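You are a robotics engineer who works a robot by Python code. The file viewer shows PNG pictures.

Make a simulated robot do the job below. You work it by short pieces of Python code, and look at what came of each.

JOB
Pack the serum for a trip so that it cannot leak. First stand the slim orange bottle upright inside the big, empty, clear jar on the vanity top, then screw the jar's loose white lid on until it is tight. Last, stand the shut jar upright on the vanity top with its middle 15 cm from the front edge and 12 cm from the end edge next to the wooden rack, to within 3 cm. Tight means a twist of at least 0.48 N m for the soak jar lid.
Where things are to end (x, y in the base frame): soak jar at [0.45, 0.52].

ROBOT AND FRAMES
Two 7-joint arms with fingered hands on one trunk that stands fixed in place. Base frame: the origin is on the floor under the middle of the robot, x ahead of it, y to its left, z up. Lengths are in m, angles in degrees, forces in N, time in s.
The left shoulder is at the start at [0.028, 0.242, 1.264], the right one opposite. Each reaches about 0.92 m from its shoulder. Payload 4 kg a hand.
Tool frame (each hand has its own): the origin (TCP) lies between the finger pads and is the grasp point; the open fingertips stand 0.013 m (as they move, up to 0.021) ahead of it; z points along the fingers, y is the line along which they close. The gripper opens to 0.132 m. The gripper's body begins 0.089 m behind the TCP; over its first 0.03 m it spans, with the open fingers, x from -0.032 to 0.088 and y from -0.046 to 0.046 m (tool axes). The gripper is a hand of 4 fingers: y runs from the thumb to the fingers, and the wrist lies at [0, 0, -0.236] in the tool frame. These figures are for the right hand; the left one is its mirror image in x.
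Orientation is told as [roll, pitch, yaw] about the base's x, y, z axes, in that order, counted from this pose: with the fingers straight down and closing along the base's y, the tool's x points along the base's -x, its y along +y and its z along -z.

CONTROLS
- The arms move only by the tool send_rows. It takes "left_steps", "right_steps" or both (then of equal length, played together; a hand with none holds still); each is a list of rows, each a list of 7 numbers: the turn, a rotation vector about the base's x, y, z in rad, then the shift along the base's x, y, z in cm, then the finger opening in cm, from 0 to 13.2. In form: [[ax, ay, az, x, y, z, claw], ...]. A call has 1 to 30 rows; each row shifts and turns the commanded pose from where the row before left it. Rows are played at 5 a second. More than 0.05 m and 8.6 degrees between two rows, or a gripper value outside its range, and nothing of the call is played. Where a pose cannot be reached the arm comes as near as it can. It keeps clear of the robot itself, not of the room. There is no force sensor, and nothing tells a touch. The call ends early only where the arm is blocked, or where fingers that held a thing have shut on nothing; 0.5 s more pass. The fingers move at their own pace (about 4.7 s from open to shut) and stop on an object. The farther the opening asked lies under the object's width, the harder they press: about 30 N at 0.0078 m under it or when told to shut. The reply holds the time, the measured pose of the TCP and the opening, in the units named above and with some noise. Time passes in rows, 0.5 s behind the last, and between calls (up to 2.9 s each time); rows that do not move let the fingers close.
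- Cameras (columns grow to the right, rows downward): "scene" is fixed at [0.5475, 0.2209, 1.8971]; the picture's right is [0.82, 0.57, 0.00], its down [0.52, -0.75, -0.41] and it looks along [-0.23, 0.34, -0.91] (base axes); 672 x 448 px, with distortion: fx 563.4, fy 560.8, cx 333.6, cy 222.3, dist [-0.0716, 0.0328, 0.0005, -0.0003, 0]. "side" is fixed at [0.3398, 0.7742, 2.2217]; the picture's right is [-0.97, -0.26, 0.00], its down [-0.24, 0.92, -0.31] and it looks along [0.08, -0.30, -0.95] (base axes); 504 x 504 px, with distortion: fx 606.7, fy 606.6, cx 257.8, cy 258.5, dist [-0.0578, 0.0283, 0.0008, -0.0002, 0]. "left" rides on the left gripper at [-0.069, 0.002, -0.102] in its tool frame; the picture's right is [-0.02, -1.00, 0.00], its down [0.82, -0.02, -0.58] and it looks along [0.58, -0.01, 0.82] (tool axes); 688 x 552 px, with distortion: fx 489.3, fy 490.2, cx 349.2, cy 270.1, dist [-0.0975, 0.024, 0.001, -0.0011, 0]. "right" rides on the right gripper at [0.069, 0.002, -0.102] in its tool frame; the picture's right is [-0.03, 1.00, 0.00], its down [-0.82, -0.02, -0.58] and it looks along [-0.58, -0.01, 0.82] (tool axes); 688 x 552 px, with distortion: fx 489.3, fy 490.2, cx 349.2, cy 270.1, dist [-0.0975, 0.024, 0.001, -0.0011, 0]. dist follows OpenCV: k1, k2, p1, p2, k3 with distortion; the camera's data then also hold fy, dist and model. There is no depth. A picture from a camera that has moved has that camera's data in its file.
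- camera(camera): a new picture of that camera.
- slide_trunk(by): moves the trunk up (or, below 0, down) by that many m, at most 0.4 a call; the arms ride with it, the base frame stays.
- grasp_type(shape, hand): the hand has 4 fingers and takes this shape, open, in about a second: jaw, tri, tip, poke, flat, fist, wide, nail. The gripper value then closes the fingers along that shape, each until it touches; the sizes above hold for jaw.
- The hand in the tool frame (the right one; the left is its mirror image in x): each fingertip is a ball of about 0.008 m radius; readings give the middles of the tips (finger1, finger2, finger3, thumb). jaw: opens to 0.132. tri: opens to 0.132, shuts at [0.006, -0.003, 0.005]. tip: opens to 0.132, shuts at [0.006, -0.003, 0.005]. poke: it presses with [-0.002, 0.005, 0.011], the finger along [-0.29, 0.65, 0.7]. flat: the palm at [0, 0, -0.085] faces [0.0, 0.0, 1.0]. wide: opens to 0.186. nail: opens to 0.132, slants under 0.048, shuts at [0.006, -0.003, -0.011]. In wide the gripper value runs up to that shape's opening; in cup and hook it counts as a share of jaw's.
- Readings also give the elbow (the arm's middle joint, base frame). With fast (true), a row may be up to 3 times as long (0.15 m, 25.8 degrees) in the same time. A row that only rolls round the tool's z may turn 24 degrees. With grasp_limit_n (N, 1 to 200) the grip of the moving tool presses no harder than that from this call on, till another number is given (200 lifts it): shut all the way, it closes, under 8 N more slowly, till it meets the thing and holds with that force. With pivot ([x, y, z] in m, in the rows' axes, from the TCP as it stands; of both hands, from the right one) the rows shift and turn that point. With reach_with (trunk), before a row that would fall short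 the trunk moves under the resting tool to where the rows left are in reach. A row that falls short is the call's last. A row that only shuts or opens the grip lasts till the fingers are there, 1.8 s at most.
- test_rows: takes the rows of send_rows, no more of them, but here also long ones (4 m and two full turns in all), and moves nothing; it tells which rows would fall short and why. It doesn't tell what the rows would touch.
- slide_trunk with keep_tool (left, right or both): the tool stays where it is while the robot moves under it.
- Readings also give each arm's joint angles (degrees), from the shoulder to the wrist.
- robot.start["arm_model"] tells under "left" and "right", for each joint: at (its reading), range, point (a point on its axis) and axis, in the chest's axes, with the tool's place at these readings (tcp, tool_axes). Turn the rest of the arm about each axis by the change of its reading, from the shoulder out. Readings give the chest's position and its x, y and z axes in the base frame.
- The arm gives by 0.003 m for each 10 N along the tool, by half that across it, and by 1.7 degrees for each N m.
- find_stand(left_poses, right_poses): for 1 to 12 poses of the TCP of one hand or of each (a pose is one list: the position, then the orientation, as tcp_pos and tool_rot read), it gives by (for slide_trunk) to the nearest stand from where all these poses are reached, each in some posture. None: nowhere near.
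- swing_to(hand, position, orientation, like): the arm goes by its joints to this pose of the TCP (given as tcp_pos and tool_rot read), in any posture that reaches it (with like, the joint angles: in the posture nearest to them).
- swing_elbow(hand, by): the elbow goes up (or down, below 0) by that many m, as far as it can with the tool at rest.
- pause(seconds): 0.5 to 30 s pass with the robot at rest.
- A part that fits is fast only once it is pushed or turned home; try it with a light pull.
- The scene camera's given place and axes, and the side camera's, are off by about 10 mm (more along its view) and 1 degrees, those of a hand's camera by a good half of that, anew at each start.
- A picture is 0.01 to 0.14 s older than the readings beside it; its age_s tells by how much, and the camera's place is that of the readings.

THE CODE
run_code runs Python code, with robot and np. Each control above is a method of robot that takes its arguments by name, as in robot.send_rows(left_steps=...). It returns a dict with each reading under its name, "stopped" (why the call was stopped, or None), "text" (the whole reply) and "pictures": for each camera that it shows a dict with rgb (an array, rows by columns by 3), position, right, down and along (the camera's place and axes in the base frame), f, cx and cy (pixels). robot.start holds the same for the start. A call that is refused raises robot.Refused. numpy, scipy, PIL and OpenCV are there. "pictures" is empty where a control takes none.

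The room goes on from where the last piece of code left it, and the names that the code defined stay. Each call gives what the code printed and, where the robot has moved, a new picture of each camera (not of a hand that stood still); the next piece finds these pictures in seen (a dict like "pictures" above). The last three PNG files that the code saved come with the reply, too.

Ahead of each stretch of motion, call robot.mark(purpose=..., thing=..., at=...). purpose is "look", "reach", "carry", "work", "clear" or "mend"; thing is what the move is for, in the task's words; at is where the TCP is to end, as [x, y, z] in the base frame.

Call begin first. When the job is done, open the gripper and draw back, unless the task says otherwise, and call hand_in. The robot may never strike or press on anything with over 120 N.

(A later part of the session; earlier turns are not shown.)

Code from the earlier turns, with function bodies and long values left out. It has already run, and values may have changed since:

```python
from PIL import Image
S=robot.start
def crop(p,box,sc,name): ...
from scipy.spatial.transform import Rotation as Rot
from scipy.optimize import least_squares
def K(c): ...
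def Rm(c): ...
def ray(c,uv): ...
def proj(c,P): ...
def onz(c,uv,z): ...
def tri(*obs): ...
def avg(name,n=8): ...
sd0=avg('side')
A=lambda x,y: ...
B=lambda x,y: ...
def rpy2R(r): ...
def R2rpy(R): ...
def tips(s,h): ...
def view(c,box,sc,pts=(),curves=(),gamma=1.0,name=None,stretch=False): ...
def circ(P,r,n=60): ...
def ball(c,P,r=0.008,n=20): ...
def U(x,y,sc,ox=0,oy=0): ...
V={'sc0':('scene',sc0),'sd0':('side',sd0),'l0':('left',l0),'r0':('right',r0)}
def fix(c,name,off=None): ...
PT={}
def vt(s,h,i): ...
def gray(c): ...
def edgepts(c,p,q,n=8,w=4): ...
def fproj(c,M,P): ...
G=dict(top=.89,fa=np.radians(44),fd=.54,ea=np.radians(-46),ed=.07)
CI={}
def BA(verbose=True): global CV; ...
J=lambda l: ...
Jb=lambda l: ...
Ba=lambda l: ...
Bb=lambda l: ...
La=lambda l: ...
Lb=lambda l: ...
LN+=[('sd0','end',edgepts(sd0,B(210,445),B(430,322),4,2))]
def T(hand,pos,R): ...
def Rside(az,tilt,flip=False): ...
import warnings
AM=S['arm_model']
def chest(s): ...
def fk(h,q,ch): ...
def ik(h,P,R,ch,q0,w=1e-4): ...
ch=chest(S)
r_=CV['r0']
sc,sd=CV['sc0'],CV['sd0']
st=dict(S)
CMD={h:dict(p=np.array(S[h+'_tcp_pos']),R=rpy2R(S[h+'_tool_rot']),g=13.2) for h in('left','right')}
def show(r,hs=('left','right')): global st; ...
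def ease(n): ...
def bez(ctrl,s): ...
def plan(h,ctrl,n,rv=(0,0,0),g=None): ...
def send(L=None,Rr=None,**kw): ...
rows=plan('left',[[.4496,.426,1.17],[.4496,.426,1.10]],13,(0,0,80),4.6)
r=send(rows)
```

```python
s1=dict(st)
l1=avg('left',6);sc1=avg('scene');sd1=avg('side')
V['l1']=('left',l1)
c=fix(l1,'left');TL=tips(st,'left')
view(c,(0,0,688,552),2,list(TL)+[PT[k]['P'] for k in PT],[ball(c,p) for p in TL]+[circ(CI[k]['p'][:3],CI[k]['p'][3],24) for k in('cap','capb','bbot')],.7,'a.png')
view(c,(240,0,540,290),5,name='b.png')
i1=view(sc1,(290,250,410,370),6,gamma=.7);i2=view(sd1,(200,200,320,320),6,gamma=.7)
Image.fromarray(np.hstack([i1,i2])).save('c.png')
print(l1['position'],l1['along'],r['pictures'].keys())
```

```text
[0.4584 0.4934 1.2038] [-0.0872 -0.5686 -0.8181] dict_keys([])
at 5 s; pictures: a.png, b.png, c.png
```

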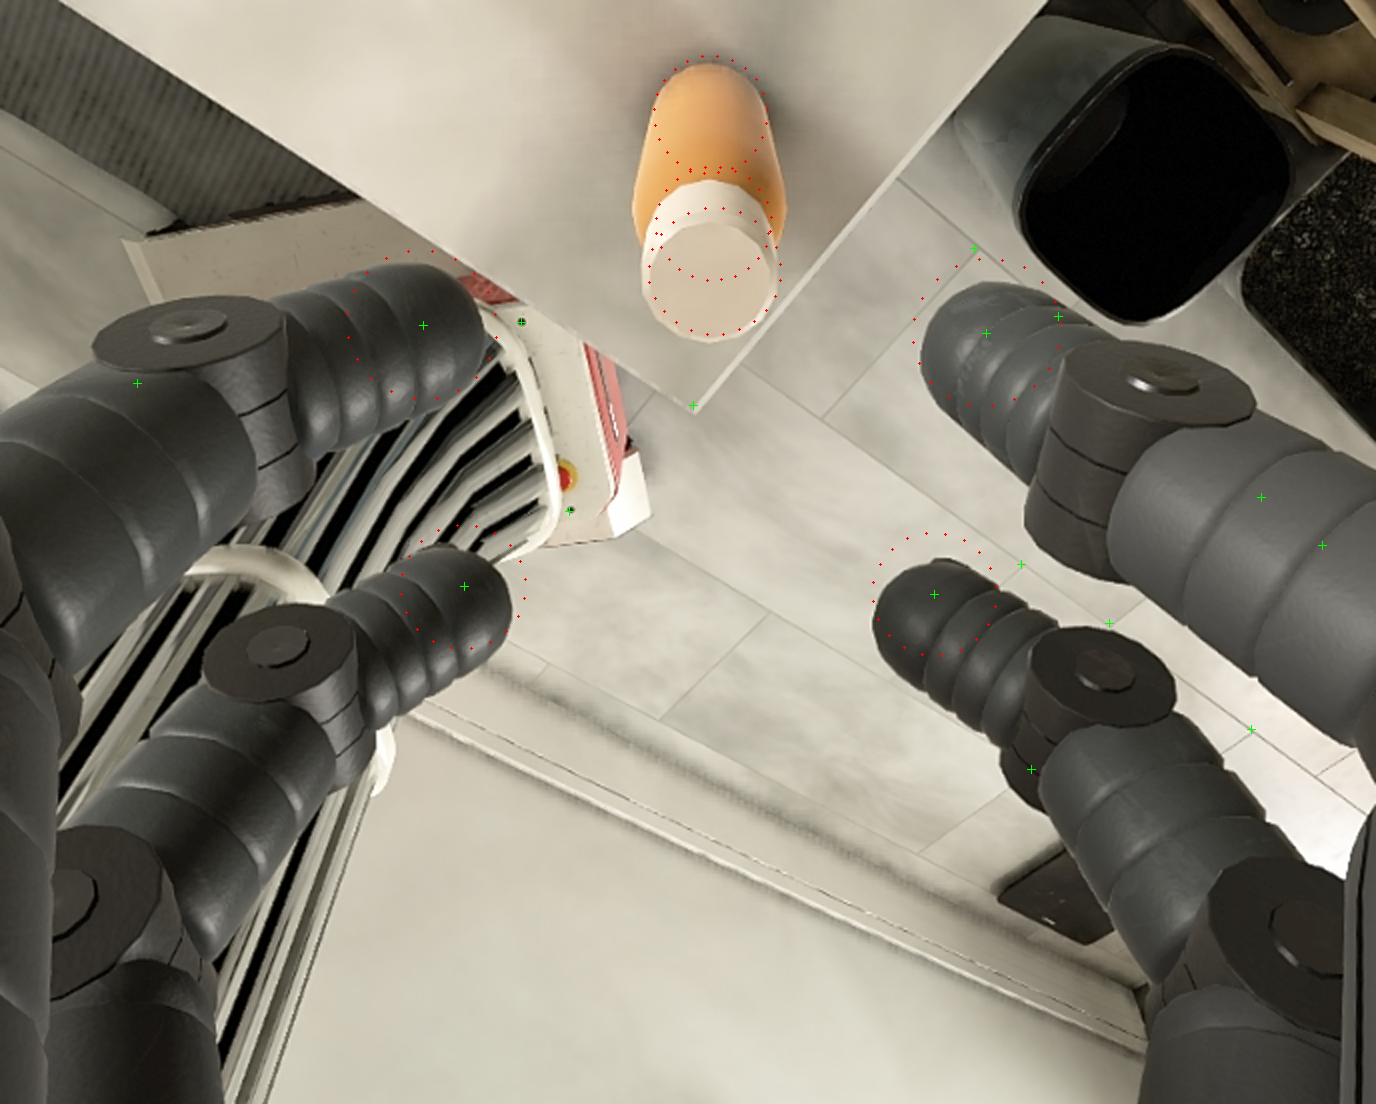

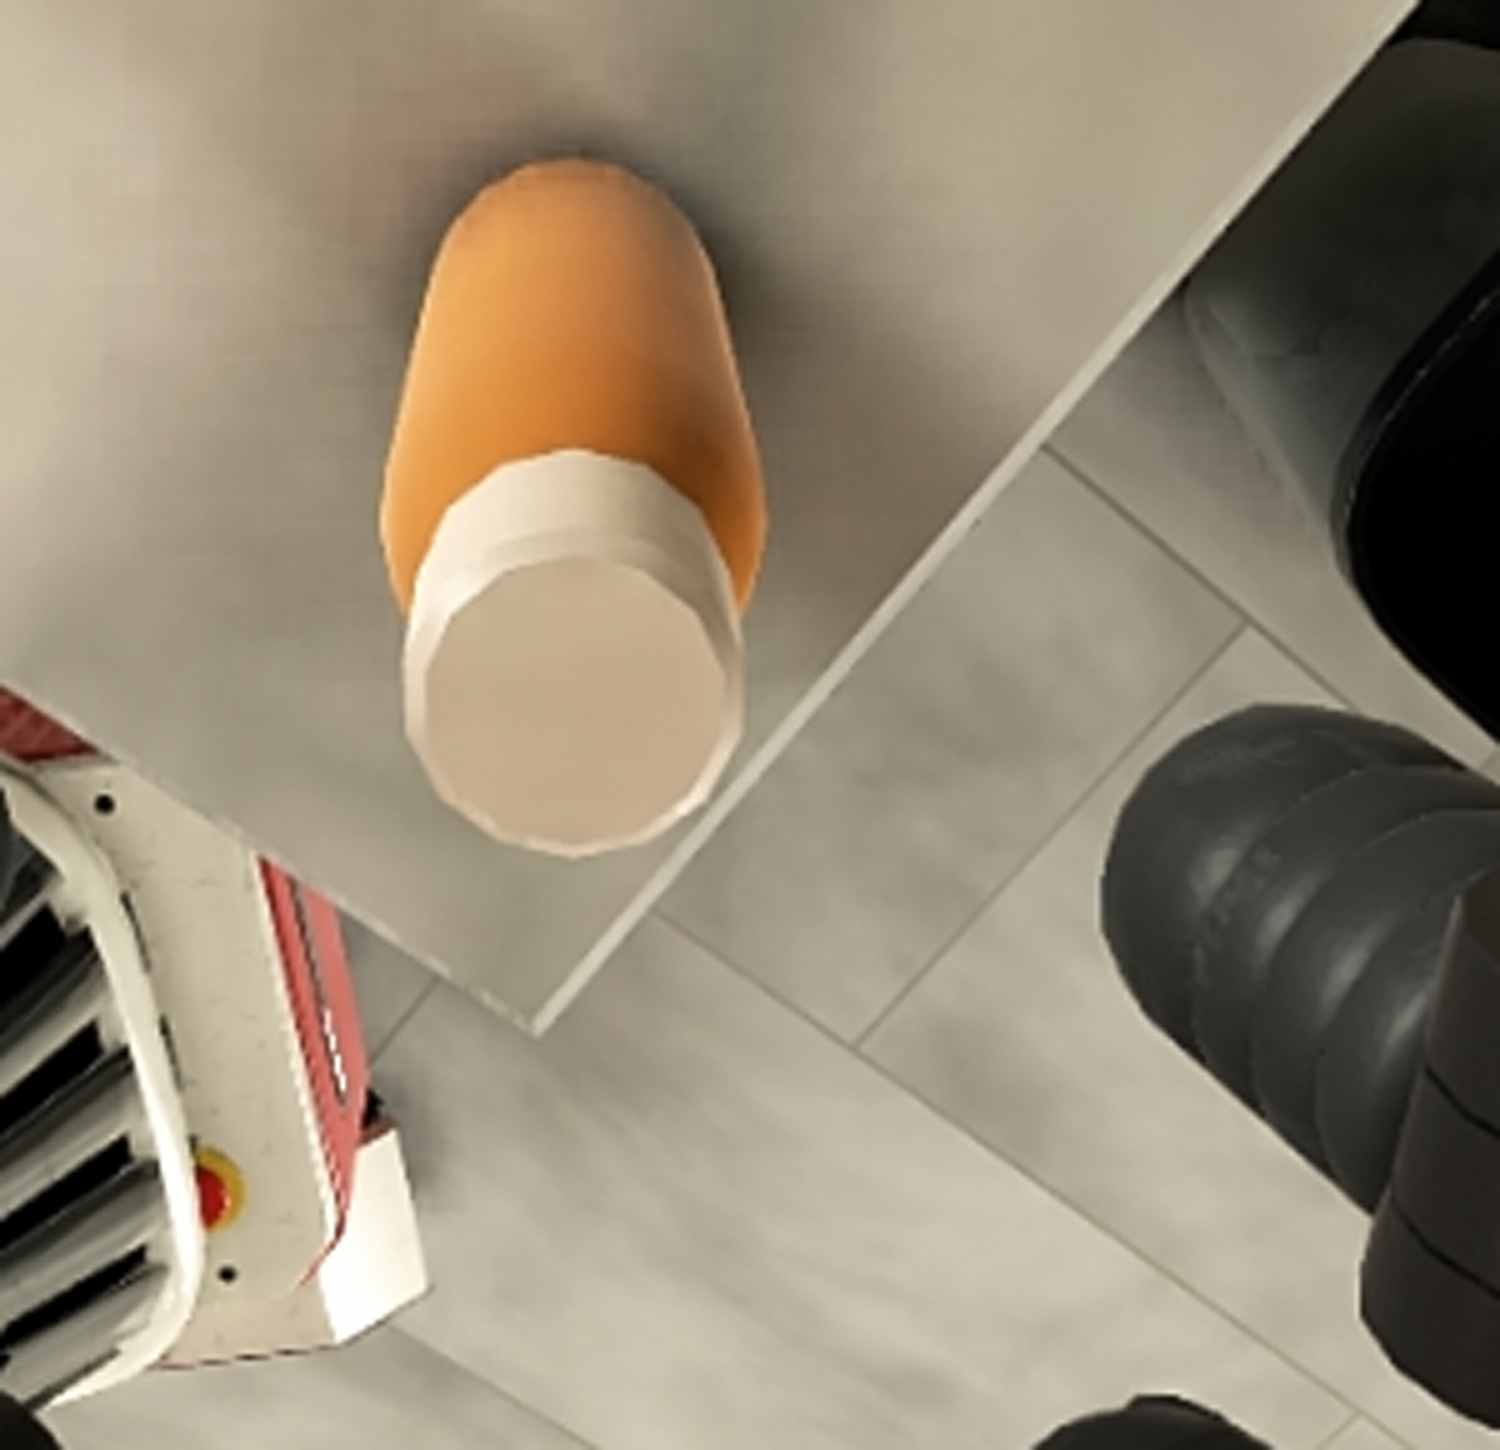

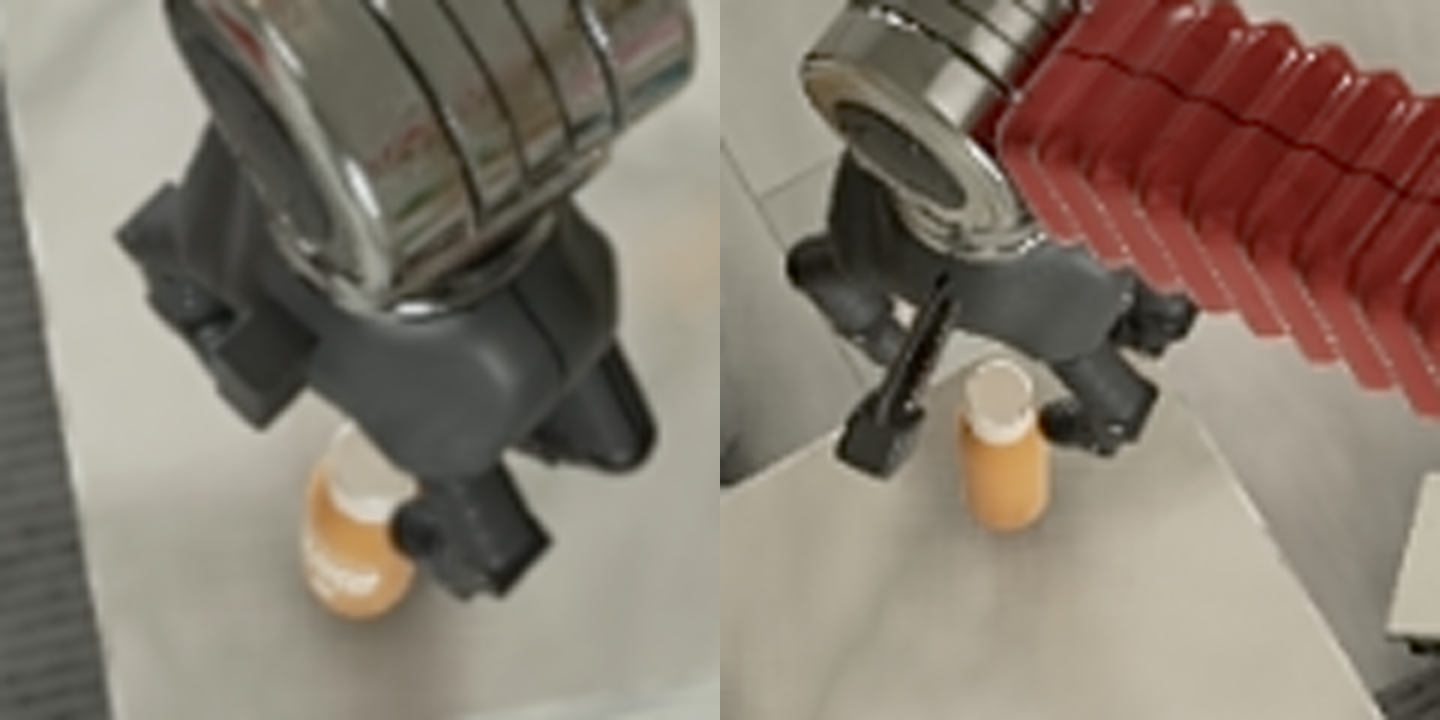

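```python
Z=lambda x,y:U(x,y,5,240,0);Zs=lambda l:np.array([Z(*p) for p in l])
PT['s0']['obs'].append(('l1',Z(104,804),.5));PT['s1']['obs'].append(('l1',Z(227,1273),.5))
PT['t4']['obs'].append(('l1',Z(1248,624),.5));PT['corner']['obs'].append(('l1',Z(536,1028),1.))
PT['t8']=dict(obs=[('sd0',U(1365,986,5),.5),('l1',Z(858,1046),.5)],z=0.)
PT['t3']['obs'].append(('l1',U(1023,565,2),1));PT['t7']['obs'].append(('l1',U(1031,770,2),3))
PT['t7']['obs'].pop()
LN+=[('l1','front',edgepts(l1,U(80,15,2),U(340,185,2),5)),('l1','end',edgepts(l1,Z(1400,22),Z(1215,238),3,1.5))]
CI['cap']['obs'].append(('l1',Zs([(573,858),(404,700),(745,700),(490,835),(660,835),(430,780),(718,780),(575,535)]),1.))
CI['capt']=dict(p=[.4496,.426,1.03,.01],obs=[('l1',Zs([(575,553),(650,570),(700,612),(727,690),(715,760),(660,820),(575,845),(500,828),(445,775),(424,690),(448,620),(500,572)]),1.)],axis='cap')
CI['capb']['obs'].append(('l1',Zs([(575,450),(510,463),(455,510),(645,465),(700,510),(420,580),(733,585)]),1.))
CI['bbot']['obs'].append(('l1',Zs([(572,157),(500,178),(450,230),(645,178),(695,235)]),1.))
del CI['capt']
for v,s,uvs in[('l0',S,[(28,325),(122,600),(1257,634),(1368,378)]),('l1',s1,[(416,334),(452,606),(933,620),(990,351)])]:
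    for i,uv in enumerate(uvs): PT['h'+v+str(i)]=dict(obs=[(v,U(*uv,2),2.)],known=(tips(s,'left')[i],.0015))
BA()
def intool(c,s,h,uv,x):
    R=rpy2R(s[h+'_tool_rot']);o=R.T@(c['position']-s[h+'_tcp_pos']);d=R.T@ray(c,uv);return o+d*(x-o[0])/d[0]
for n,uv,x in[('DIP nl',(188,330),-.027),('DIP nr',(1160,380),-.027),('DIP fl',(279,650),.009),('DIP fr',(1103,672),.009),('PIP fl',(66,905),.007),('PIP fr',(1310,940),.007)]:
    print(n,intool(CV['l1'],s1,'left',U(*uv,2),x))
print('open DIP',intool(CV['l0'],S,'left',U(36,670,2),.009),intool(CV['l0'],S,'left',U(1343,708,2),.009))
```

```text
scene [-0.0003 -0.004   0.0036  0.0071  0.0087  0.0068] [0.0026 0.0027 0.0043 0.0026 0.0026 0.004 ]
side [ 0.0086 -0.0021 -0.0039 -0.0083 -0.0006  0.0025] [0.0027 0.0025 0.0058 0.0018 0.0021 0.0032]
left [ 0.0005 -0.0001  0.0134 -0.0055 -0.0038 -0.0073] [0.0006 0.0007 0.0012 0.0016 0.0025 0.0029]
right [-0.0017  0.0008  0.0107 -0.0041 -0.0078  0.0009] [0.0043 0.0043 0.0056 0.0036 0.004  0.0038]
{'top': 0.9012, 'fa': 0.7811, 'fd': 0.5402, 'ea': -0.7885, 'ed': 0.0683} [0.0026 0.0036 0.0012 0.0118 0.0083] cost 26.66051163388218
t0 [ 1.2865 -0.5019  0.0005] [0.0052 0.0047 0.002 ] [-0.4  0.3] [-0.7 -0.4]
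t1 [ 1.1702 -0.3963 -0.0002] [0.0046 0.0041 0.002 ] [ 0.1 -0.1] [0.2 0.1]
t2 [ 0.9606 -0.6115 -0.0001] [0.0047 0.0043 0.002 ] [ 0.1 -0.1] [0.1 0. ]
t3 [ 0.8096 -0.4671 -0.0002] [0.0041 0.0037 0.002 ] [ 0.3 -0.3] [0.4 0.1] [ 0.  -0.1]
t4 [0.7356 0.0405 0.0001] [0.0026 0.0024 0.002 ] [ 0.1 -0.1] [-0.1  0.5] [-0.2 -0.1]
t5 [ 0.8454 -0.0641  0.0003] [0.0034 0.003  0.002 ] [-0.5 -0.1] [-0.1 -0.6]
t6 [ 1.2491 -0.9082 -0.0001] [0.0061 0.0057 0.002 ] [ 0.1 -0. ] [0.1 0.1]
t7 [ 0.8508 -0.9443  0.    ] [0.0055 0.0053 0.002 ] [-0.   0.1] [-0.1  0. ]
s0 [0.21   0.1203 0.2418] [0.0033 0.0051 0.0118] [-0.1  0. ] [0.  0.2] [ 0.1 -0. ]
s1 [ 0.2082 -0.1179  0.2393] [0.0035 0.0069 0.0106] [0.2 0.3] [-0.1 -0.2] [0.  0.4]
s2 [-0.2302  0.1215  0.2426] [0.006  0.0045 0.0096] [0.  0.1] [ 0.1 -0. ]
s3 [0.2676 0.8803 0.7361] [0.0023 0.0034 0.0059] [-0.1  0. ] [0.  0.1]
m0 [-0.6281  0.6186  0.008 ] [0.0041 0.0045 0.002 ] [-0.   0.2] [-0.2  0.1]
m1 [-0.7192  0.6412 -0.0002] [0.0045 0.0049 0.002 ] [ 0.3 -0.2] [0.4 0.2]
m2 [-0.4623  0.3764  0.    ] [0.0036 0.0041 0.002 ] [-0.1 -0.3] [ 0.2 -0.3]
m3 [-0.9006  0.8173  0.    ] [0.0052 0.0054 0.002 ] [-0.   0.1] [-0.2  0.1]
m4 [-1.4796  0.953   0.0082] [0.0077 0.0074 0.002 ] [-0.2  0.1] [-0.3 -0.2]
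corner [0.4309 0.3345 0.9012] [0.0009 0.0014 0.0026] [0.3 0.2] [ 0.1 -0.3] [-0.6 -0.4]
tube1 [0.5754 0.7715 0.9014] [0.0016 0.0021 0.0049] [-0.1 -0. ] [-0.1 -0. ]
tube2 [0.5904 0.7982 0.9028] [0.0018 0.0022 0.005 ] [0. 0.] [0. 0.]
stain [0.4899 0.5668 0.9012] [0.0023 0.0025 0.0026] [-0.5  0.4] [-0.4  0.6]
f0 [0.3432 0.4797 1.177 ] [0.0017 0.0019 0.0028] [ 0.1 -0.1]
f1 [0.3798 0.4803 1.1765] [0.0016 0.002  0.0029] [ 0.  -0.2]
f2 [0.3793 0.6329 1.1783] [0.0017 0.0018 0.003 ] [0.1 0. ]
f3 [0.3429 0.6325 1.1765] [0.0017 0.0018 0.003 ] [-0.1 -0.1]
f4 [0.4863 0.1261 1.1738] [0.0019 0.0023 0.0028] [-0.1  0.1]
f5 [0.4498 0.1262 1.1735] [0.002  0.0023 0.0028] [-0.3  0. ]
t8 [ 0.523  -0.1716 -0.    ] [0.003  0.0028 0.002 ] [-0.1  0.1] [-0.   0.1]
hl00 [0.3807 0.6299 1.1765] [0.001  0.0013 0.0016] [-0.4  0.7]
hl01 [0.343  0.6305 1.1771] [0.0011 0.0011 0.0012] [ 0.2 -0.3]
hl02 [0.3429 0.4823 1.1778] [0.0011 0.0011 0.0012] [-0.1 -0.3]
hl03 [0.3797 0.4827 1.1775] [0.0009 0.0012 0.0013] [-0.4  0. ]
hl10 [0.4209 0.449  1.0958] [0.0008 0.0009 0.0014] [-0.3  0.3]
hl11 [0.4142 0.4127 1.0963] [0.0009 0.001  0.0012] [ 0. -0.]
hl12 [0.4749 0.4019 1.0964] [0.0007 0.0012 0.0013] [-0.1 -0.3]
hl13 [0.4817 0.4381 1.0955] [0.0008 0.0009 0.0014] [-0.2 -0. ]
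jtop [0.4379 0.7036 1.0335 0.0446] [0.0013 0.0016 0.0033 0.0006]
jbot [0.4377 0.7036 0.9013 0.0475] [0.0013 0.0016 0.0027 0.0009]
cap [0.4494 0.4254 1.0288 0.0117] [0.0006 0.001  0.0023 0.0002]
capb [0.4495 0.4254 1.0079 0.0119] [0.0006 0.001  0.0028 0.0003]
bbot [0.4495 0.4253 0.9012 0.016 ] [0.0006 0.001  0.0027 0.0004]
lid [0.5704 0.5617 0.9113 0.0489] [0.0011 0.0012 0.0037 0.0004]
sc0front [-0.5 -0.2 -0.4 -0.3 -0.4 -0.3 -0.3 -0.2]
sd0front [ 0.3  0.3  0.2  0.1  0.2  0.1  0.1 -0. ]
l0front [-0.1 -0.1 -0.2]
sd0end [-0.1  0.  -0.1  0.3]
l1front [ 0.   0.  -0.1 -0.1 -0.1]
l1end [ 0.1 -0.  -0.1]
jtopsc0 [-0.7 -0.6 -0.6 -0.2 -0.2 -0.7 -0.5  0.  -0.5 -0.8]
jtopsd0 [ 1.1  0.7  0.3  0.7  0.6  0.8 -0.   1.9]
jbotsc0 [ 0.   0.2 -0.2 -0.4 -0.4 -0. ]
jbotsd0 [ 0.3  0.7  0.3 -0.3]
capsc0 [-0.3  0.  -0.1 -0.1 -0.1 -0.5]
capsd0 [ 0.3  0.  -0.   0.2  0.1 -0.2]
capl1 [-0.   0.5  0.3 -0.2 -0.2  0.1 -0.2  0.1]
capbsc0 [ 0.4 -0.1 -0.2 -0.6 -0.1]
capbsd0 [ 0.6 -0.2  0.4 -0. ]
capbl1 [-0.2  0.1 -0.5 -0.1 -0.1  0.4  0.4]
bbotsc0 [ 0.3 -0.3  0.1  0.1  0.3]
bbotsd0 [0.2 0.  0.2]
bbotl1 [-0.2 -0.1  0.1 -0.3 -0.5]
lidsc0 [ 0.4 -0.3 -0.1  0.2 -0.6 -0.2  0.   0.3 -0.2]
lidsd0 [ 0.3  0.3  0.  -0.4  0.1  0.8 -0.3 -0.2]
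DIP nl [-0.027   0.0451 -0.0126]
DIP nr [-0.027  -0.0388 -0.0172]
DIP fl [ 0.009   0.0442 -0.0141]
DIP fr [ 0.009  -0.0446 -0.0143]
PIP fl [ 0.007   0.0499 -0.0473]
PIP fr [ 0.007  -0.0507 -0.048 ]
open DIP [ 0.009   0.0688 -0.0181] [ 0.009  -0.0702 -0.0187]
at 5 s; pictures: none, as the robot has not moved
```

```python
sc1=avg('scene',24);sd1=avg('side',24)
V['sc1']=('scene',sc1);V['sd1']=('side',sd1)
view(sc1,(390,160,475,252),13,stretch=True,name='a.png')
view(sd1,(182,366,252,436),16,stretch=True,name='b.png')
```

```text
at 5 s; pictures: a.png, b.png
```

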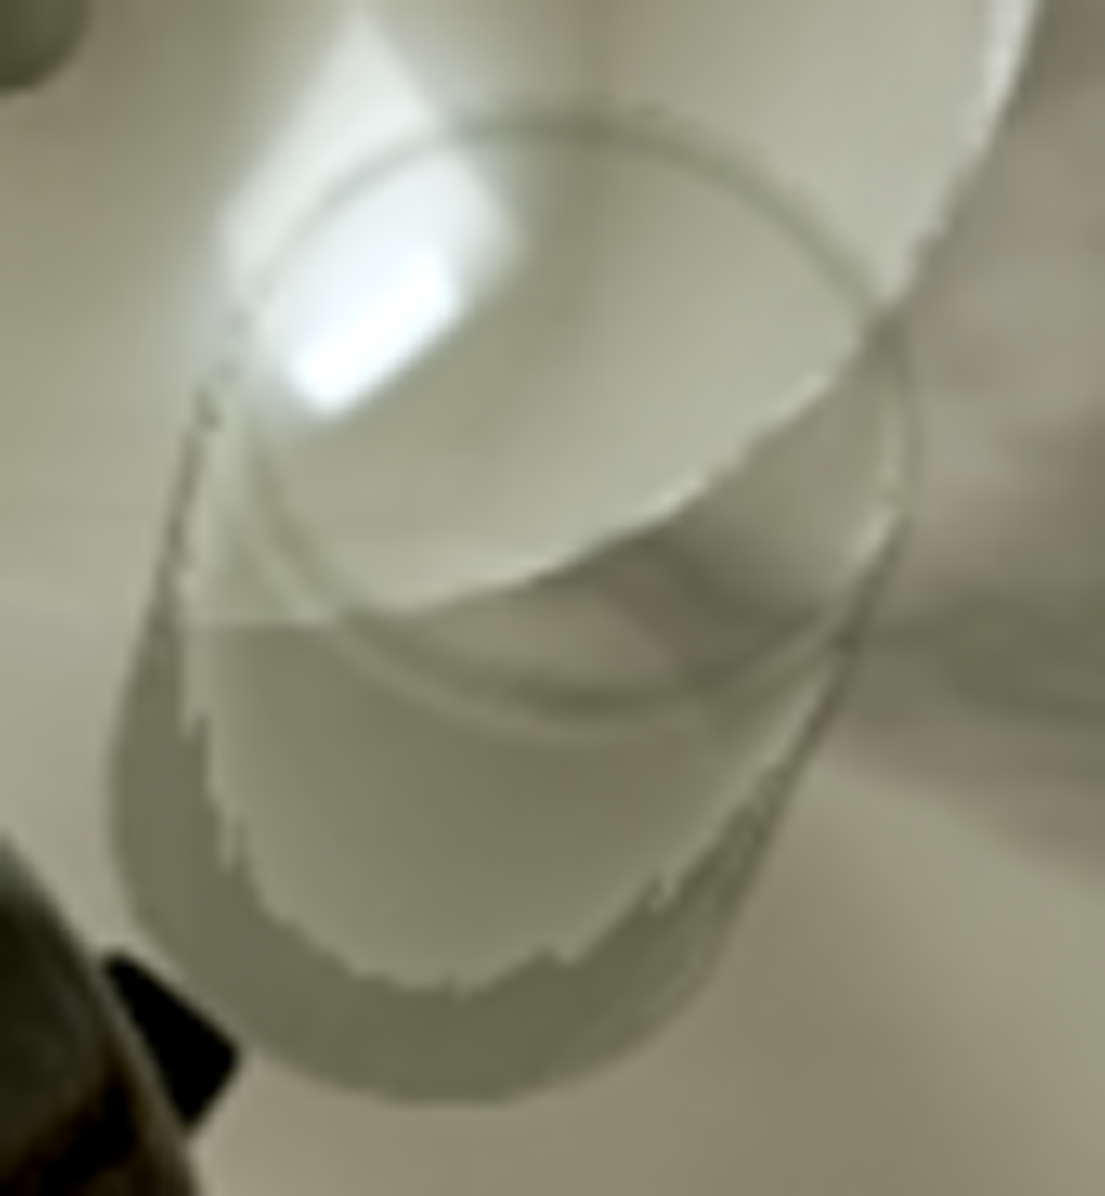

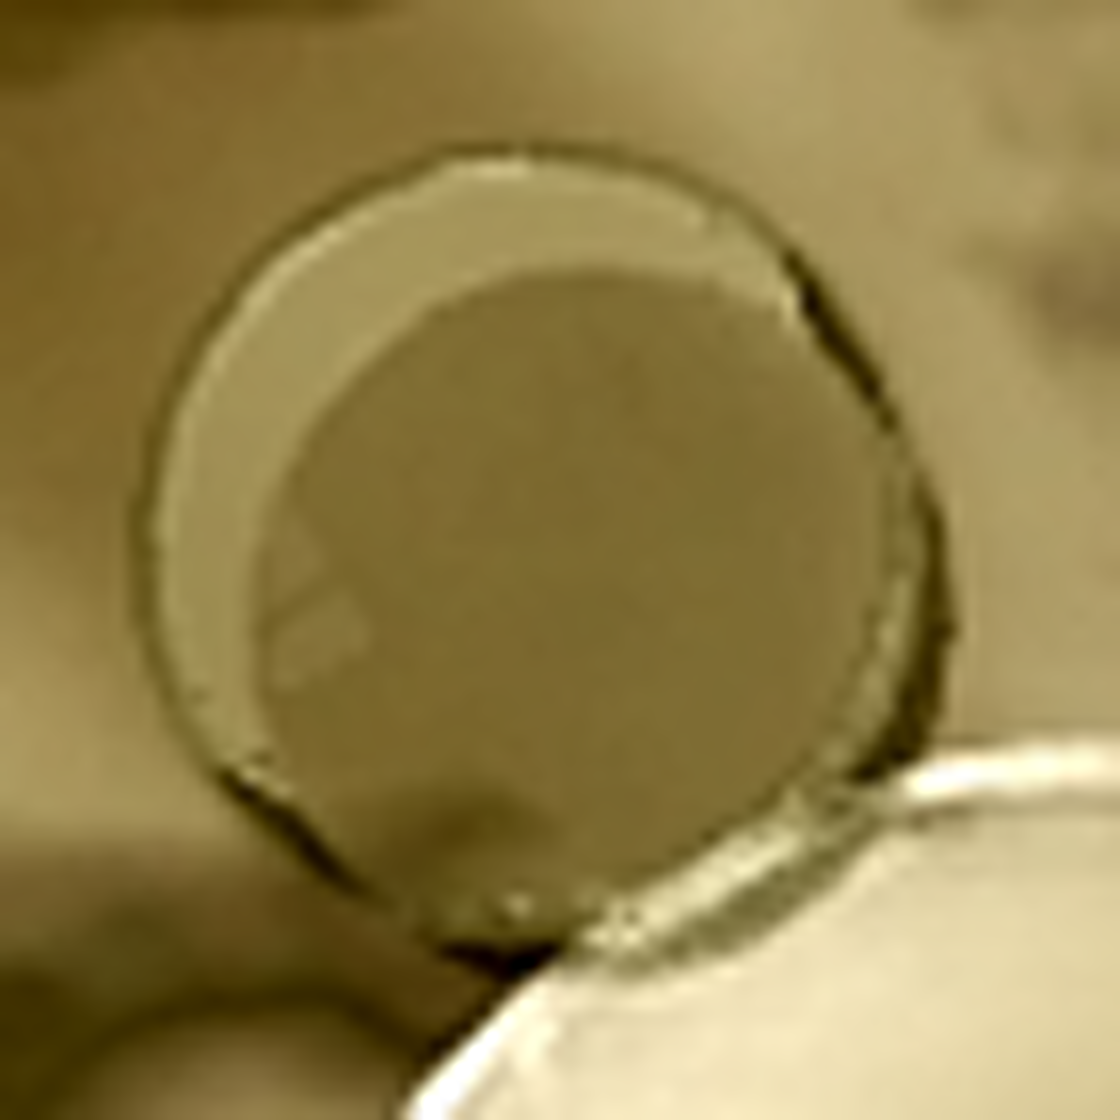

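```python
def Rl(yaw,tilt=0): return rpy2R([0,tilt,yaw])
def rvto(h,R): return Rot.from_matrix(R@CMD[h]['R'].T).as_rotvec(degrees=True)
def sync(h):
    CMD[h]['p']=np.array(st[h+'_tcp_pos'])
PIN=np.array([-.0182,0,.0055])
Rg=Rl(80,25);print(Rg)
Pg=np.array([.4494,.4254,1.0235])-Rg@PIN
CMD['left']['p']=np.array([.4482,.4252,1.1017])
rows=plan('left',[Pg+[0,0,.04],Pg],9,rvto('left',Rg),3.8)
print(Pg,robot.test_rows(left_steps=rows)['text'])
assert Rg[2,0]>0.3
robot.mark(purpose='reach',thing='slim orange bottle',at=list(map(float,Pg)))
r=send(rows)
s2=dict(st);l2=avg('left',6)
c=fix(l2,'left');TL=tips(st,'left');print(TL,(TL[0]+TL[3])/2)
view(c,(0,0,688,552),2,list(TL)+[PT[k]['P'] for k in PT if k[0] in 'tc'],[ball(c,p) for p in TL]+[circ(CI[k]['p'][:3],CI[k]['p'][3],24) for k in('cap','capb','bbot')],.8,'a.png')
```

```text
[[-0.1574 -0.9848 -0.0734]
 [-0.8925  0.1736 -0.4162]
 [ 0.4226 -0.     -0.9063]]
[0.4469 0.4114 1.0362] every row is in reach
left fingertips at the last pose, as now bent (base frame): [[0.418, 0.43, 1.023], [0.413, 0.399, 1.039], [0.474, 0.388, 1.039], [0.479, 0.42, 1.023]]
left cmd [0.4469 0.4114 1.0362] [ 0. 25. 80.]
t 6.8 stopped None chest [0.0094, 0.0005, 1.2636]
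left [0.4472, 0.4111, 1.0356] [0.0, 25.0, 79.8] 0.0371 tri [-39.0, 117.9, 19.4, 93.5, -41.4, 66.6, -8.2] [0.1605, 0.5493, 1.376] 
  tips [[-0.0173, 0.0271, 0.0049], [0.0173, 0.0265, 0.0054], [0.0182, -0.0275, 0.0047], [-0.0188, -0.0267, 0.0045]]
["left joints allow a turn about the tool's z of: [170.0, -210.0]"]
[[0.4229 0.4293 1.0238]
 [0.4179 0.3981 1.038 ]
 [0.471  0.388  1.039 ]
 [0.4762 0.4213 1.0236]] [0.4495 0.4253 1.0237]
at 7 s; pictures: scene, left, side, a.png
```

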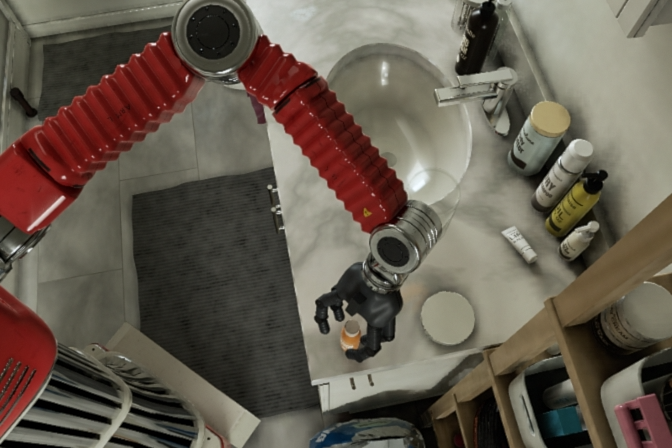

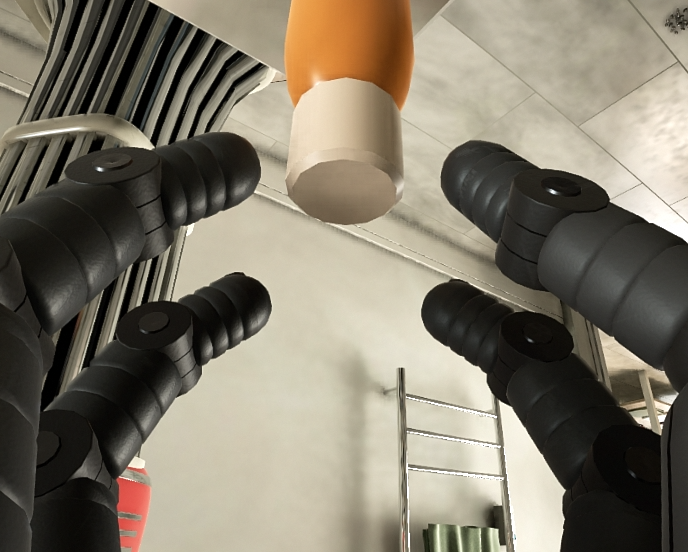

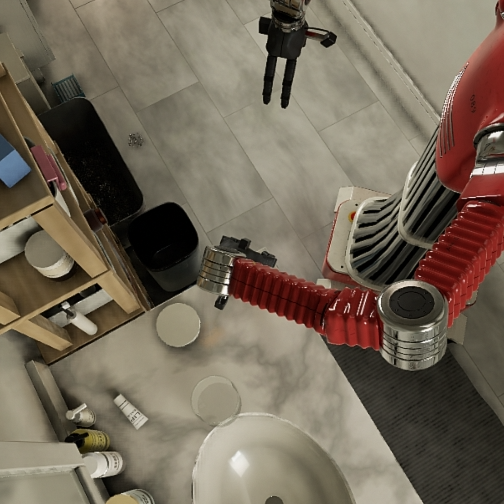

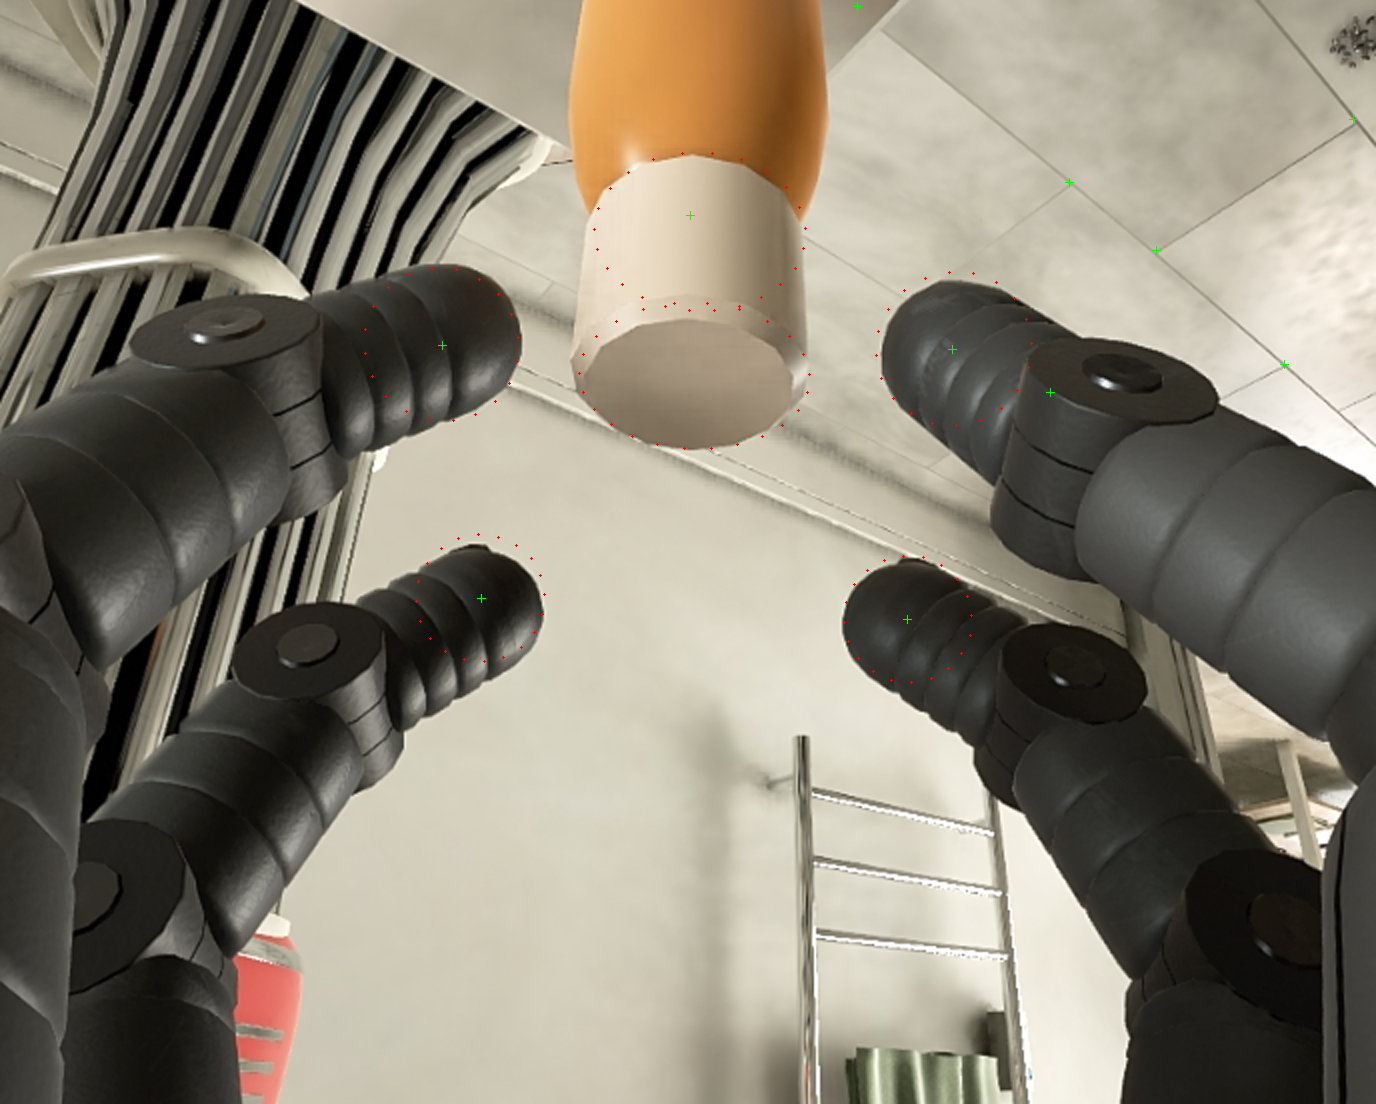

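```python
V['l2']=('left',l2);U2=lambda l:np.array([U(x,y,2) for x,y in l])
CI['capt']=dict(p=[.4496,.426,1.03,.01],obs=[('l1',Zs([(575,553),(650,570),(700,612),(727,690),(715,760),(660,820),(575,845),(500,828),(445,775),(424,690),(448,620),(500,572)]),1.),('l2',U2([(690,319),(584,383),(794,386),(690,449),(620,335),(760,336),(765,425),(615,425)]),1.)],axis='cap')
CI['cap']['obs'].append(('l2',U2([(690,294),(571,360),(809,364),(630,303),(752,304)]),1.))
CI['capb']['obs'].append(('l2',U2([(695,155),(640,165),(606,187),(750,167),(786,190)]),1.))
PT['t1']['obs'].append(('l2',U(1355,123,2),.7));PT['t2']['obs'].append(('l2',U(1158,251,2),.7));PT['t3']['obs'].append(('l2',U(1071,183,2),.7));PT['t6']['obs'].append(('l2',U(1287,365,2),.7))
LN+=[('l2','front',edgepts(l2,U(360,15,2),U(500,108,2),3))]
BA(False)
```

```text
scene [-0.0001 -0.0045  0.0023  0.0066  0.008   0.0044] [0.0025 0.0025 0.0041 0.0025 0.0026 0.0036]
side [ 0.0103 -0.002  -0.0059 -0.0082 -0.0019  0.0001] [0.0024 0.0023 0.0054 0.0017 0.0018 0.0028]
left [ 0.0006 -0.0001  0.014  -0.0053 -0.0023 -0.0098] [0.0006 0.0007 0.0011 0.0015 0.0022 0.0023]
right [-0.0018  0.0009  0.0103 -0.0053 -0.0063 -0.0013] [0.0043 0.0043 0.0054 0.0035 0.0036 0.0035]
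{'top': 0.9, 'fa': 0.7839, 'fd': 0.54, 'ea': -0.7863, 'ed': 0.07} [0.0017 0.0031 0.001  0.0116 0.0081] cost 43.45814035620219
jtop [0.4372 0.7041 1.0331 0.0447] [0.0012 0.0015 0.0028 0.0006]
jbot [0.437  0.7041 0.9002 0.0475] [0.0012 0.0016 0.0019 0.0009]
cap [0.4495 0.4254 1.0281 0.0119] [0.0005 0.0007 0.001  0.0001]
capb [0.4495 0.4254 1.009  0.0121] [0.0005 0.0007 0.0012 0.0002]
bbot [0.4495 0.4253 0.9002 0.0159] [0.0006 0.0008 0.0019 0.0003]
lid [0.5703 0.5622 0.9108 0.049 ] [0.001  0.0011 0.003  0.0004]
capt [0.4495 0.4258 1.03   0.0104] [0.0005 0.0007 0.001  0.0001]
at 7 s; pictures: none, as the robot has not moved
```

```python
r=send([[0,0,0,-.08,.03,-.2,3.2],[0,0,0,0,0,0,1.7],[0,0,0,0,0,0,1.7]],grasp_limit_n=18)
s3=dict(st);TL=tips(st,'left');print(TL,(TL[0]+TL[3])/2)
```

```text
left cmd [0.4461 0.4117 1.0342] [ 0. 25. 80.]
t 8.7 stopped None chest [0.0094, 0.0007, 1.2636]
left [0.4473, 0.4116, 1.0341] [0.0, 25.0, 79.8] 0.0168 tri [-39.2, 117.8, 19.3, 93.6, -41.5, 66.3, -8.3] [0.1649, 0.5471, 1.3745] 
  tips [[-0.018, 0.0171, 0.0057], [0.0177, 0.006, 0.0012], [0.0183, -0.0056, 0.0012], [-0.0176, -0.0169, 0.0042]]
["left joints allow a turn about the tool's z of: [170.0, -210.0]"]
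[[0.4329 0.4283 1.0213]
 [0.4385 0.3964 1.0405]
 [0.4498 0.3938 1.0407]
 [0.4664 0.4226 1.0229]] [0.4497 0.4254 1.0221]
at 9 s; pictures: scene, left, side
```

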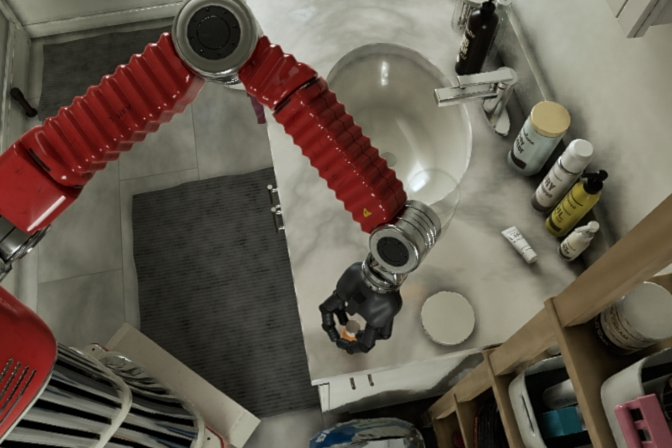

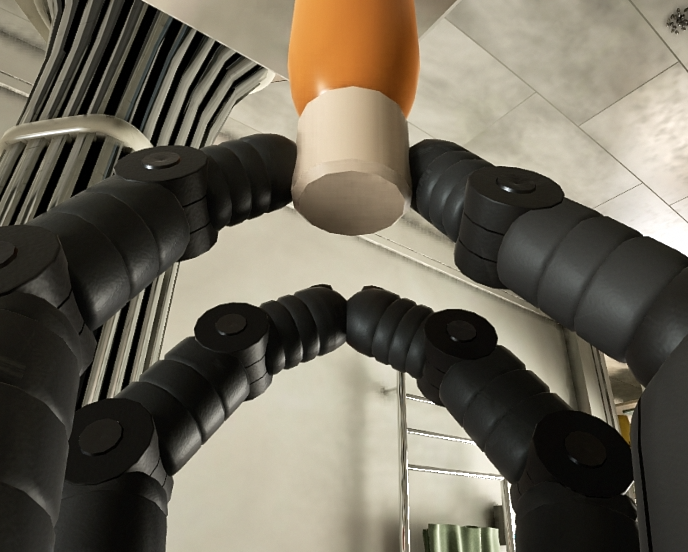

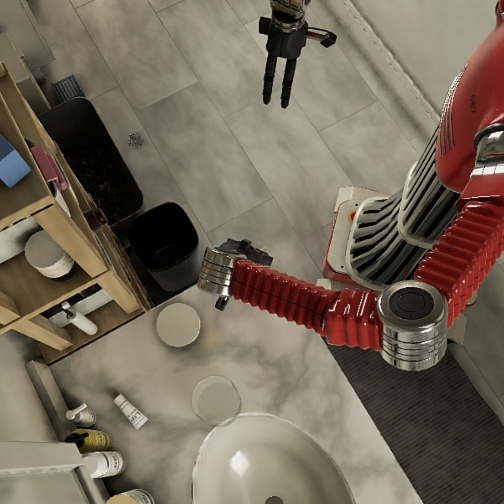

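```python
l3=avg('left',4)
PIN=np.array([-.0178,0,.005]);JAR=np.array([.4372,.7041])
sync('left');p0=CMD['left']['p']
Rj=Rl(160,25);Pj=np.r_[JAR,1.188]-Rj@PIN
rows=plan('left',[p0+[0,0,.14],p0+[0,.02,.18],Pj+[0,-.06,.015],Pj],20,(0,0,80))
down=[[0,0,0,0,0,-4,1.7]]*4
print(robot.test_rows(left_steps=rows+down)['text'])
print((p0+np.cumsum(np.array(rows)[:,3:6],0)/100)[::2])
robot.mark(purpose='carry',thing='slim orange bottle',at=list(map(float,Pj-[0,0,.16])))
r=send(rows)
s4=dict(st);l4=avg('left',4);sc4=avg('scene');sd4=avg('side')
TL=tips(st,'left');pin=(TL[0]+TL[3])/2;print(pin)
cv=[circ(pin+[0,0,.008],.0104,16),circ(pin-[0,0,.122],.016,16),circ(np.r_[JAR,1.035],.0445,30)]
i1=view(fix(sc4,'scene'),(380,90,530,260),5,[pin],cv);i2=view(fix(sd4,'side'),(140,300,290,470),5,[pin],cv)
Image.fromarray(np.hstack([i1,i2])).save('a.png')
```

```text
every row is in reach
left fingertips at the last pose, as now bent (base frame): [[0.43, 0.688, 1.027], [0.462, 0.688, 1.046], [0.467, 0.699, 1.046], [0.441, 0.72, 1.027]]
[[0.4473 0.4116 1.037 ]
 [0.4473 0.4119 1.0585]
 [0.4473 0.4149 1.0968]
 [0.4475 0.43   1.1447]
 [0.448  0.4719 1.1831]
 [0.4487 0.5291 1.2009]
 [0.4494 0.5865 1.207 ]
 [0.4499 0.6369 1.2071]
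 [0.4503 0.6752 1.2042]
 [0.4504 0.6965 1.2007]]
left cmd [0.4504 0.6993 1.2001] [  0.  25. 160.]
t 13.2 stopped None chest [0.0092, 0.001, 1.2622]
left [0.4471, 0.6996, 1.1978] [0.1, 25.3, 159.9] 0.0177 tri [-3.2, 114.2, -7.1, 64.5, -44.2, 72.6, 40.9] [0.0724, 0.5641, 1.398] 
  tips [[-0.0183, 0.0166, 0.005], [0.0185, 0.0159, 0.0057], [0.0184, -0.0158, 0.0041], [-0.0185, -0.0155, 0.0054]]
["left joints allow a turn about the tool's z of: [220.0, -170.0]"]
[0.4334 0.704  1.1852]
at 13 s; pictures: scene, left, side, a.png
```

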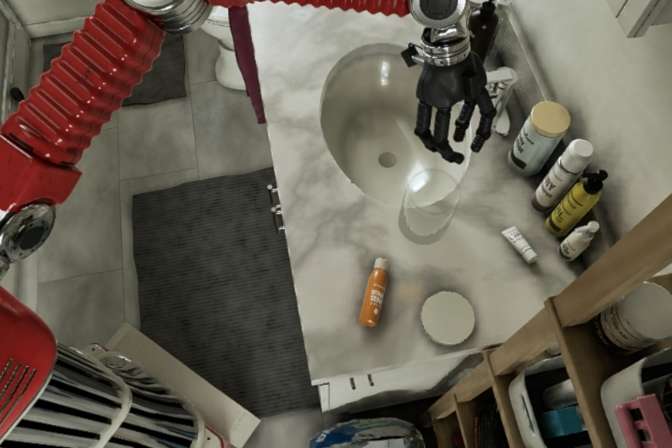

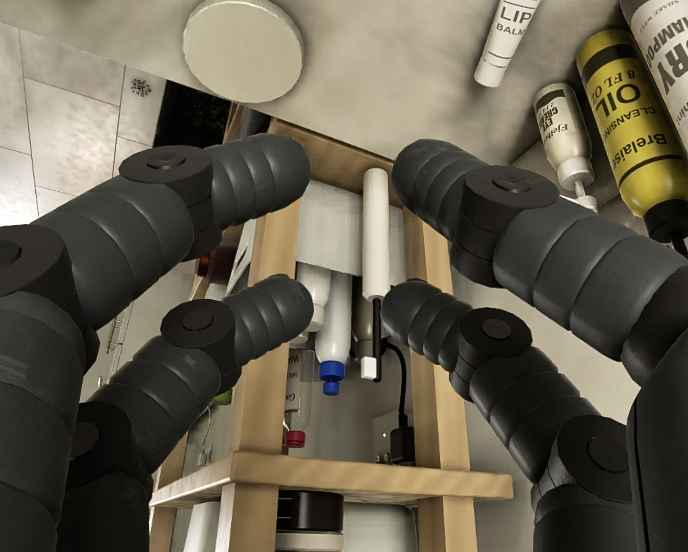

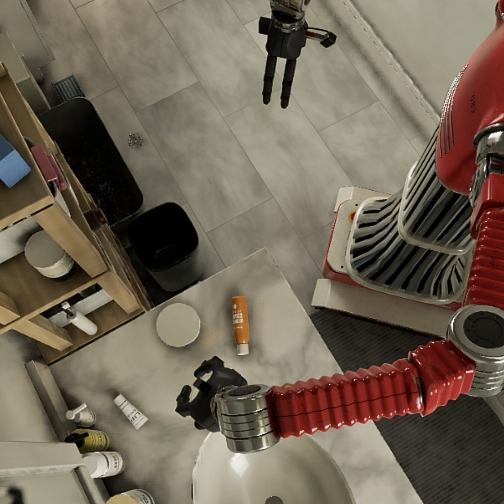

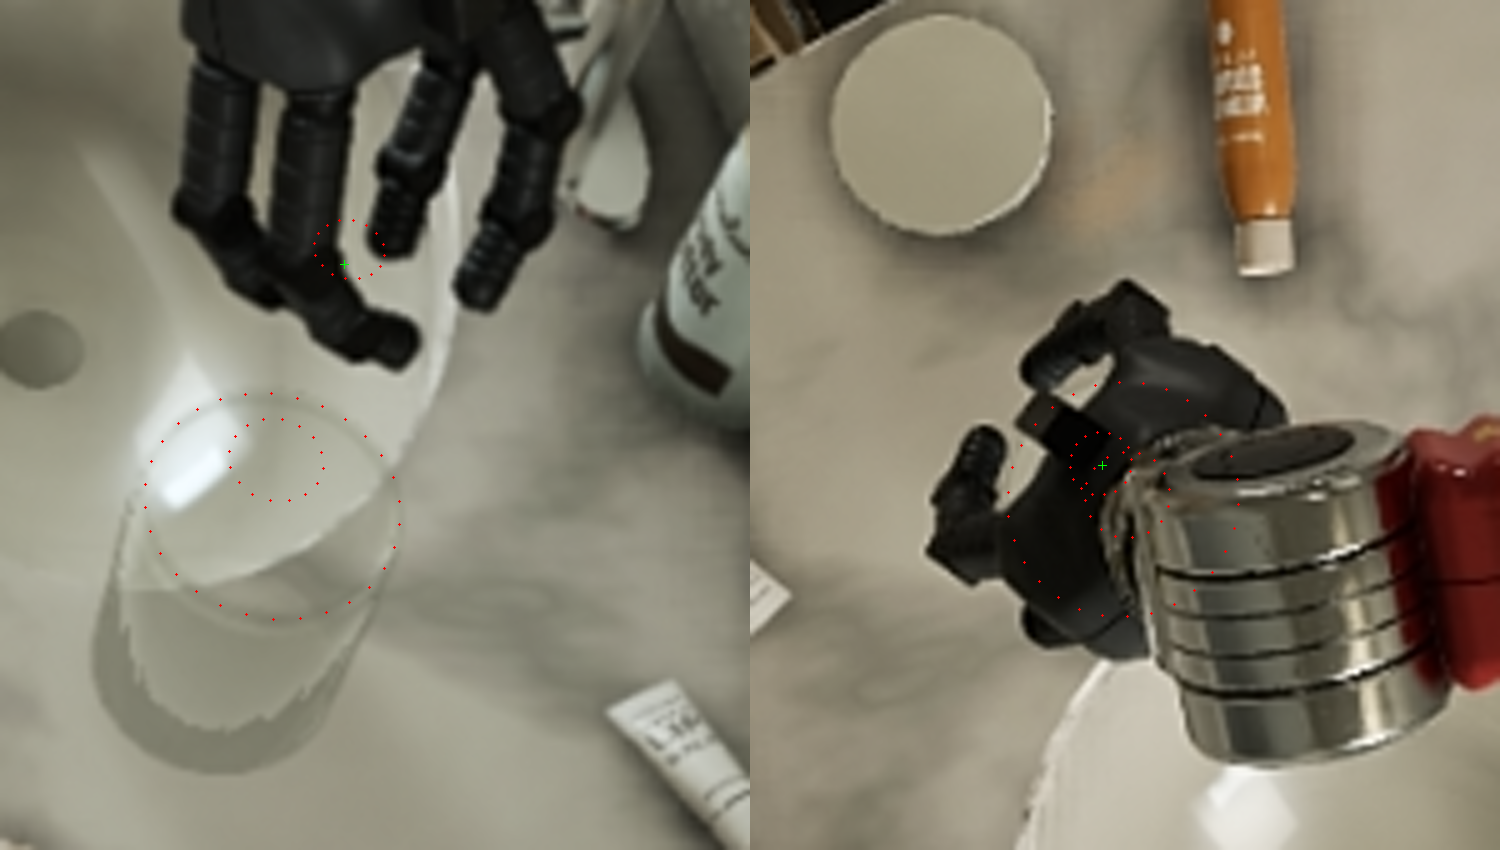

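```python
sc4=avg('scene');sd4=avg('side')
i1=view(sc4,(345,245,405,340),10);i2=view(sd4,(210,278,270,373),10)
Image.fromarray(np.hstack([i1,i2])).save('a.png')
view(l4,(150,0,350,130),6,name='b.png')
def one(h,P,R,p0=None,R_0=None,g=13.2):
    p0=CMD[h]['p'] if p0 is None else p0;R_0=CMD[h]['R'] if R_0 is None else R_0
    return [*map(float,Rot.from_matrix(R@R_0.T).as_rotvec()),*map(float,100*(np.array(P)-p0)),g]
def chain(h,poses):
    rows=[];p,R=CMD[h]['p'],CMD[h]['R']
    for P,Q in poses: rows.append(one(h,P,Q,p,R));p,R=np.array(P),Q
    return rows
for dz in(.12,.16,.2):
  for az in(55,65,75):
    Rr=Rside(az,0);W=np.array([.435,.435,.948+dz])
    rows=chain('right',[(W-.12*Rr[:,2]+[0,0,.07],Rr),(W+[0,0,.07],Rr),(W,Rr),(W+.02*Rr[:,2],Rr)])
    print(dz,az,robot.test_rows(right_steps=rows)['text'].split('right fingertips')[0])
```

```text
0.12 55 right hand would fall short: row 2, 3, 4 (row 2: the arm would meet the robot's body; short by 0.079 m and 0.0 degrees; no clear posture reaches the last pose from here; with reach_with the robot looks for a place from which the rows are in reach)

0.12 65 right hand would fall short: row 4 (row 4: the arm would meet the robot's body; short by 0.019 m and 0.0 degrees; the last pose is in reach with the trunk moved by -0.4 m; with reach_with the robot looks for a place from which the rows are in reach)

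0.12 75 right hand would fall short: row 4 (row 4: the arm would meet the robot's body; short by 0.01 m and 0.0 degrees; the last pose is in reach with the trunk moved by -0.05 m; with reach_with the robot looks for a place from which the rows are in reach)

0.16 55 right hand would fall short: row 2, 3, 4 (row 2: the arm would meet the robot's body; short by 0.05 m and 0.0 degrees; no clear posture reaches the last pose from here; with reach_with the robot looks for a place from which the rows are in reach)

0.16 65 right hand would fall short: row 4 (row 4: the arm would meet the robot's body; short by 0.018 m and 0.0 degrees; the last pose is in reach with the trunk moved by -0.35 m; with reach_with the robot looks for a place from which the rows are in reach)

0.16 75 every row is in reach

0.2 55 right hand would fall short: row 2, 3, 4 (row 2: the arm would meet the robot's body; short by 0.048 m and 0.0 degrees; no clear posture reaches the last pose from here; it does with the tool turned by [0.0, 0.0, 15.0] degrees about the base axes; with reach_with the robot looks for a place from which the rows are in reach)

0.2 65 right hand would fall short: row 2, 4 (row 2: the arm would meet the robot's body; short by 0.039 m and 0.0 degrees; the last pose is in reach with the trunk moved by -0.35 m; with reach_with the robot looks for a place from which the rows are in reach)

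0.2 75 every row is in reach
at 13 s; pictures: scene, side, a.png, b.png
```

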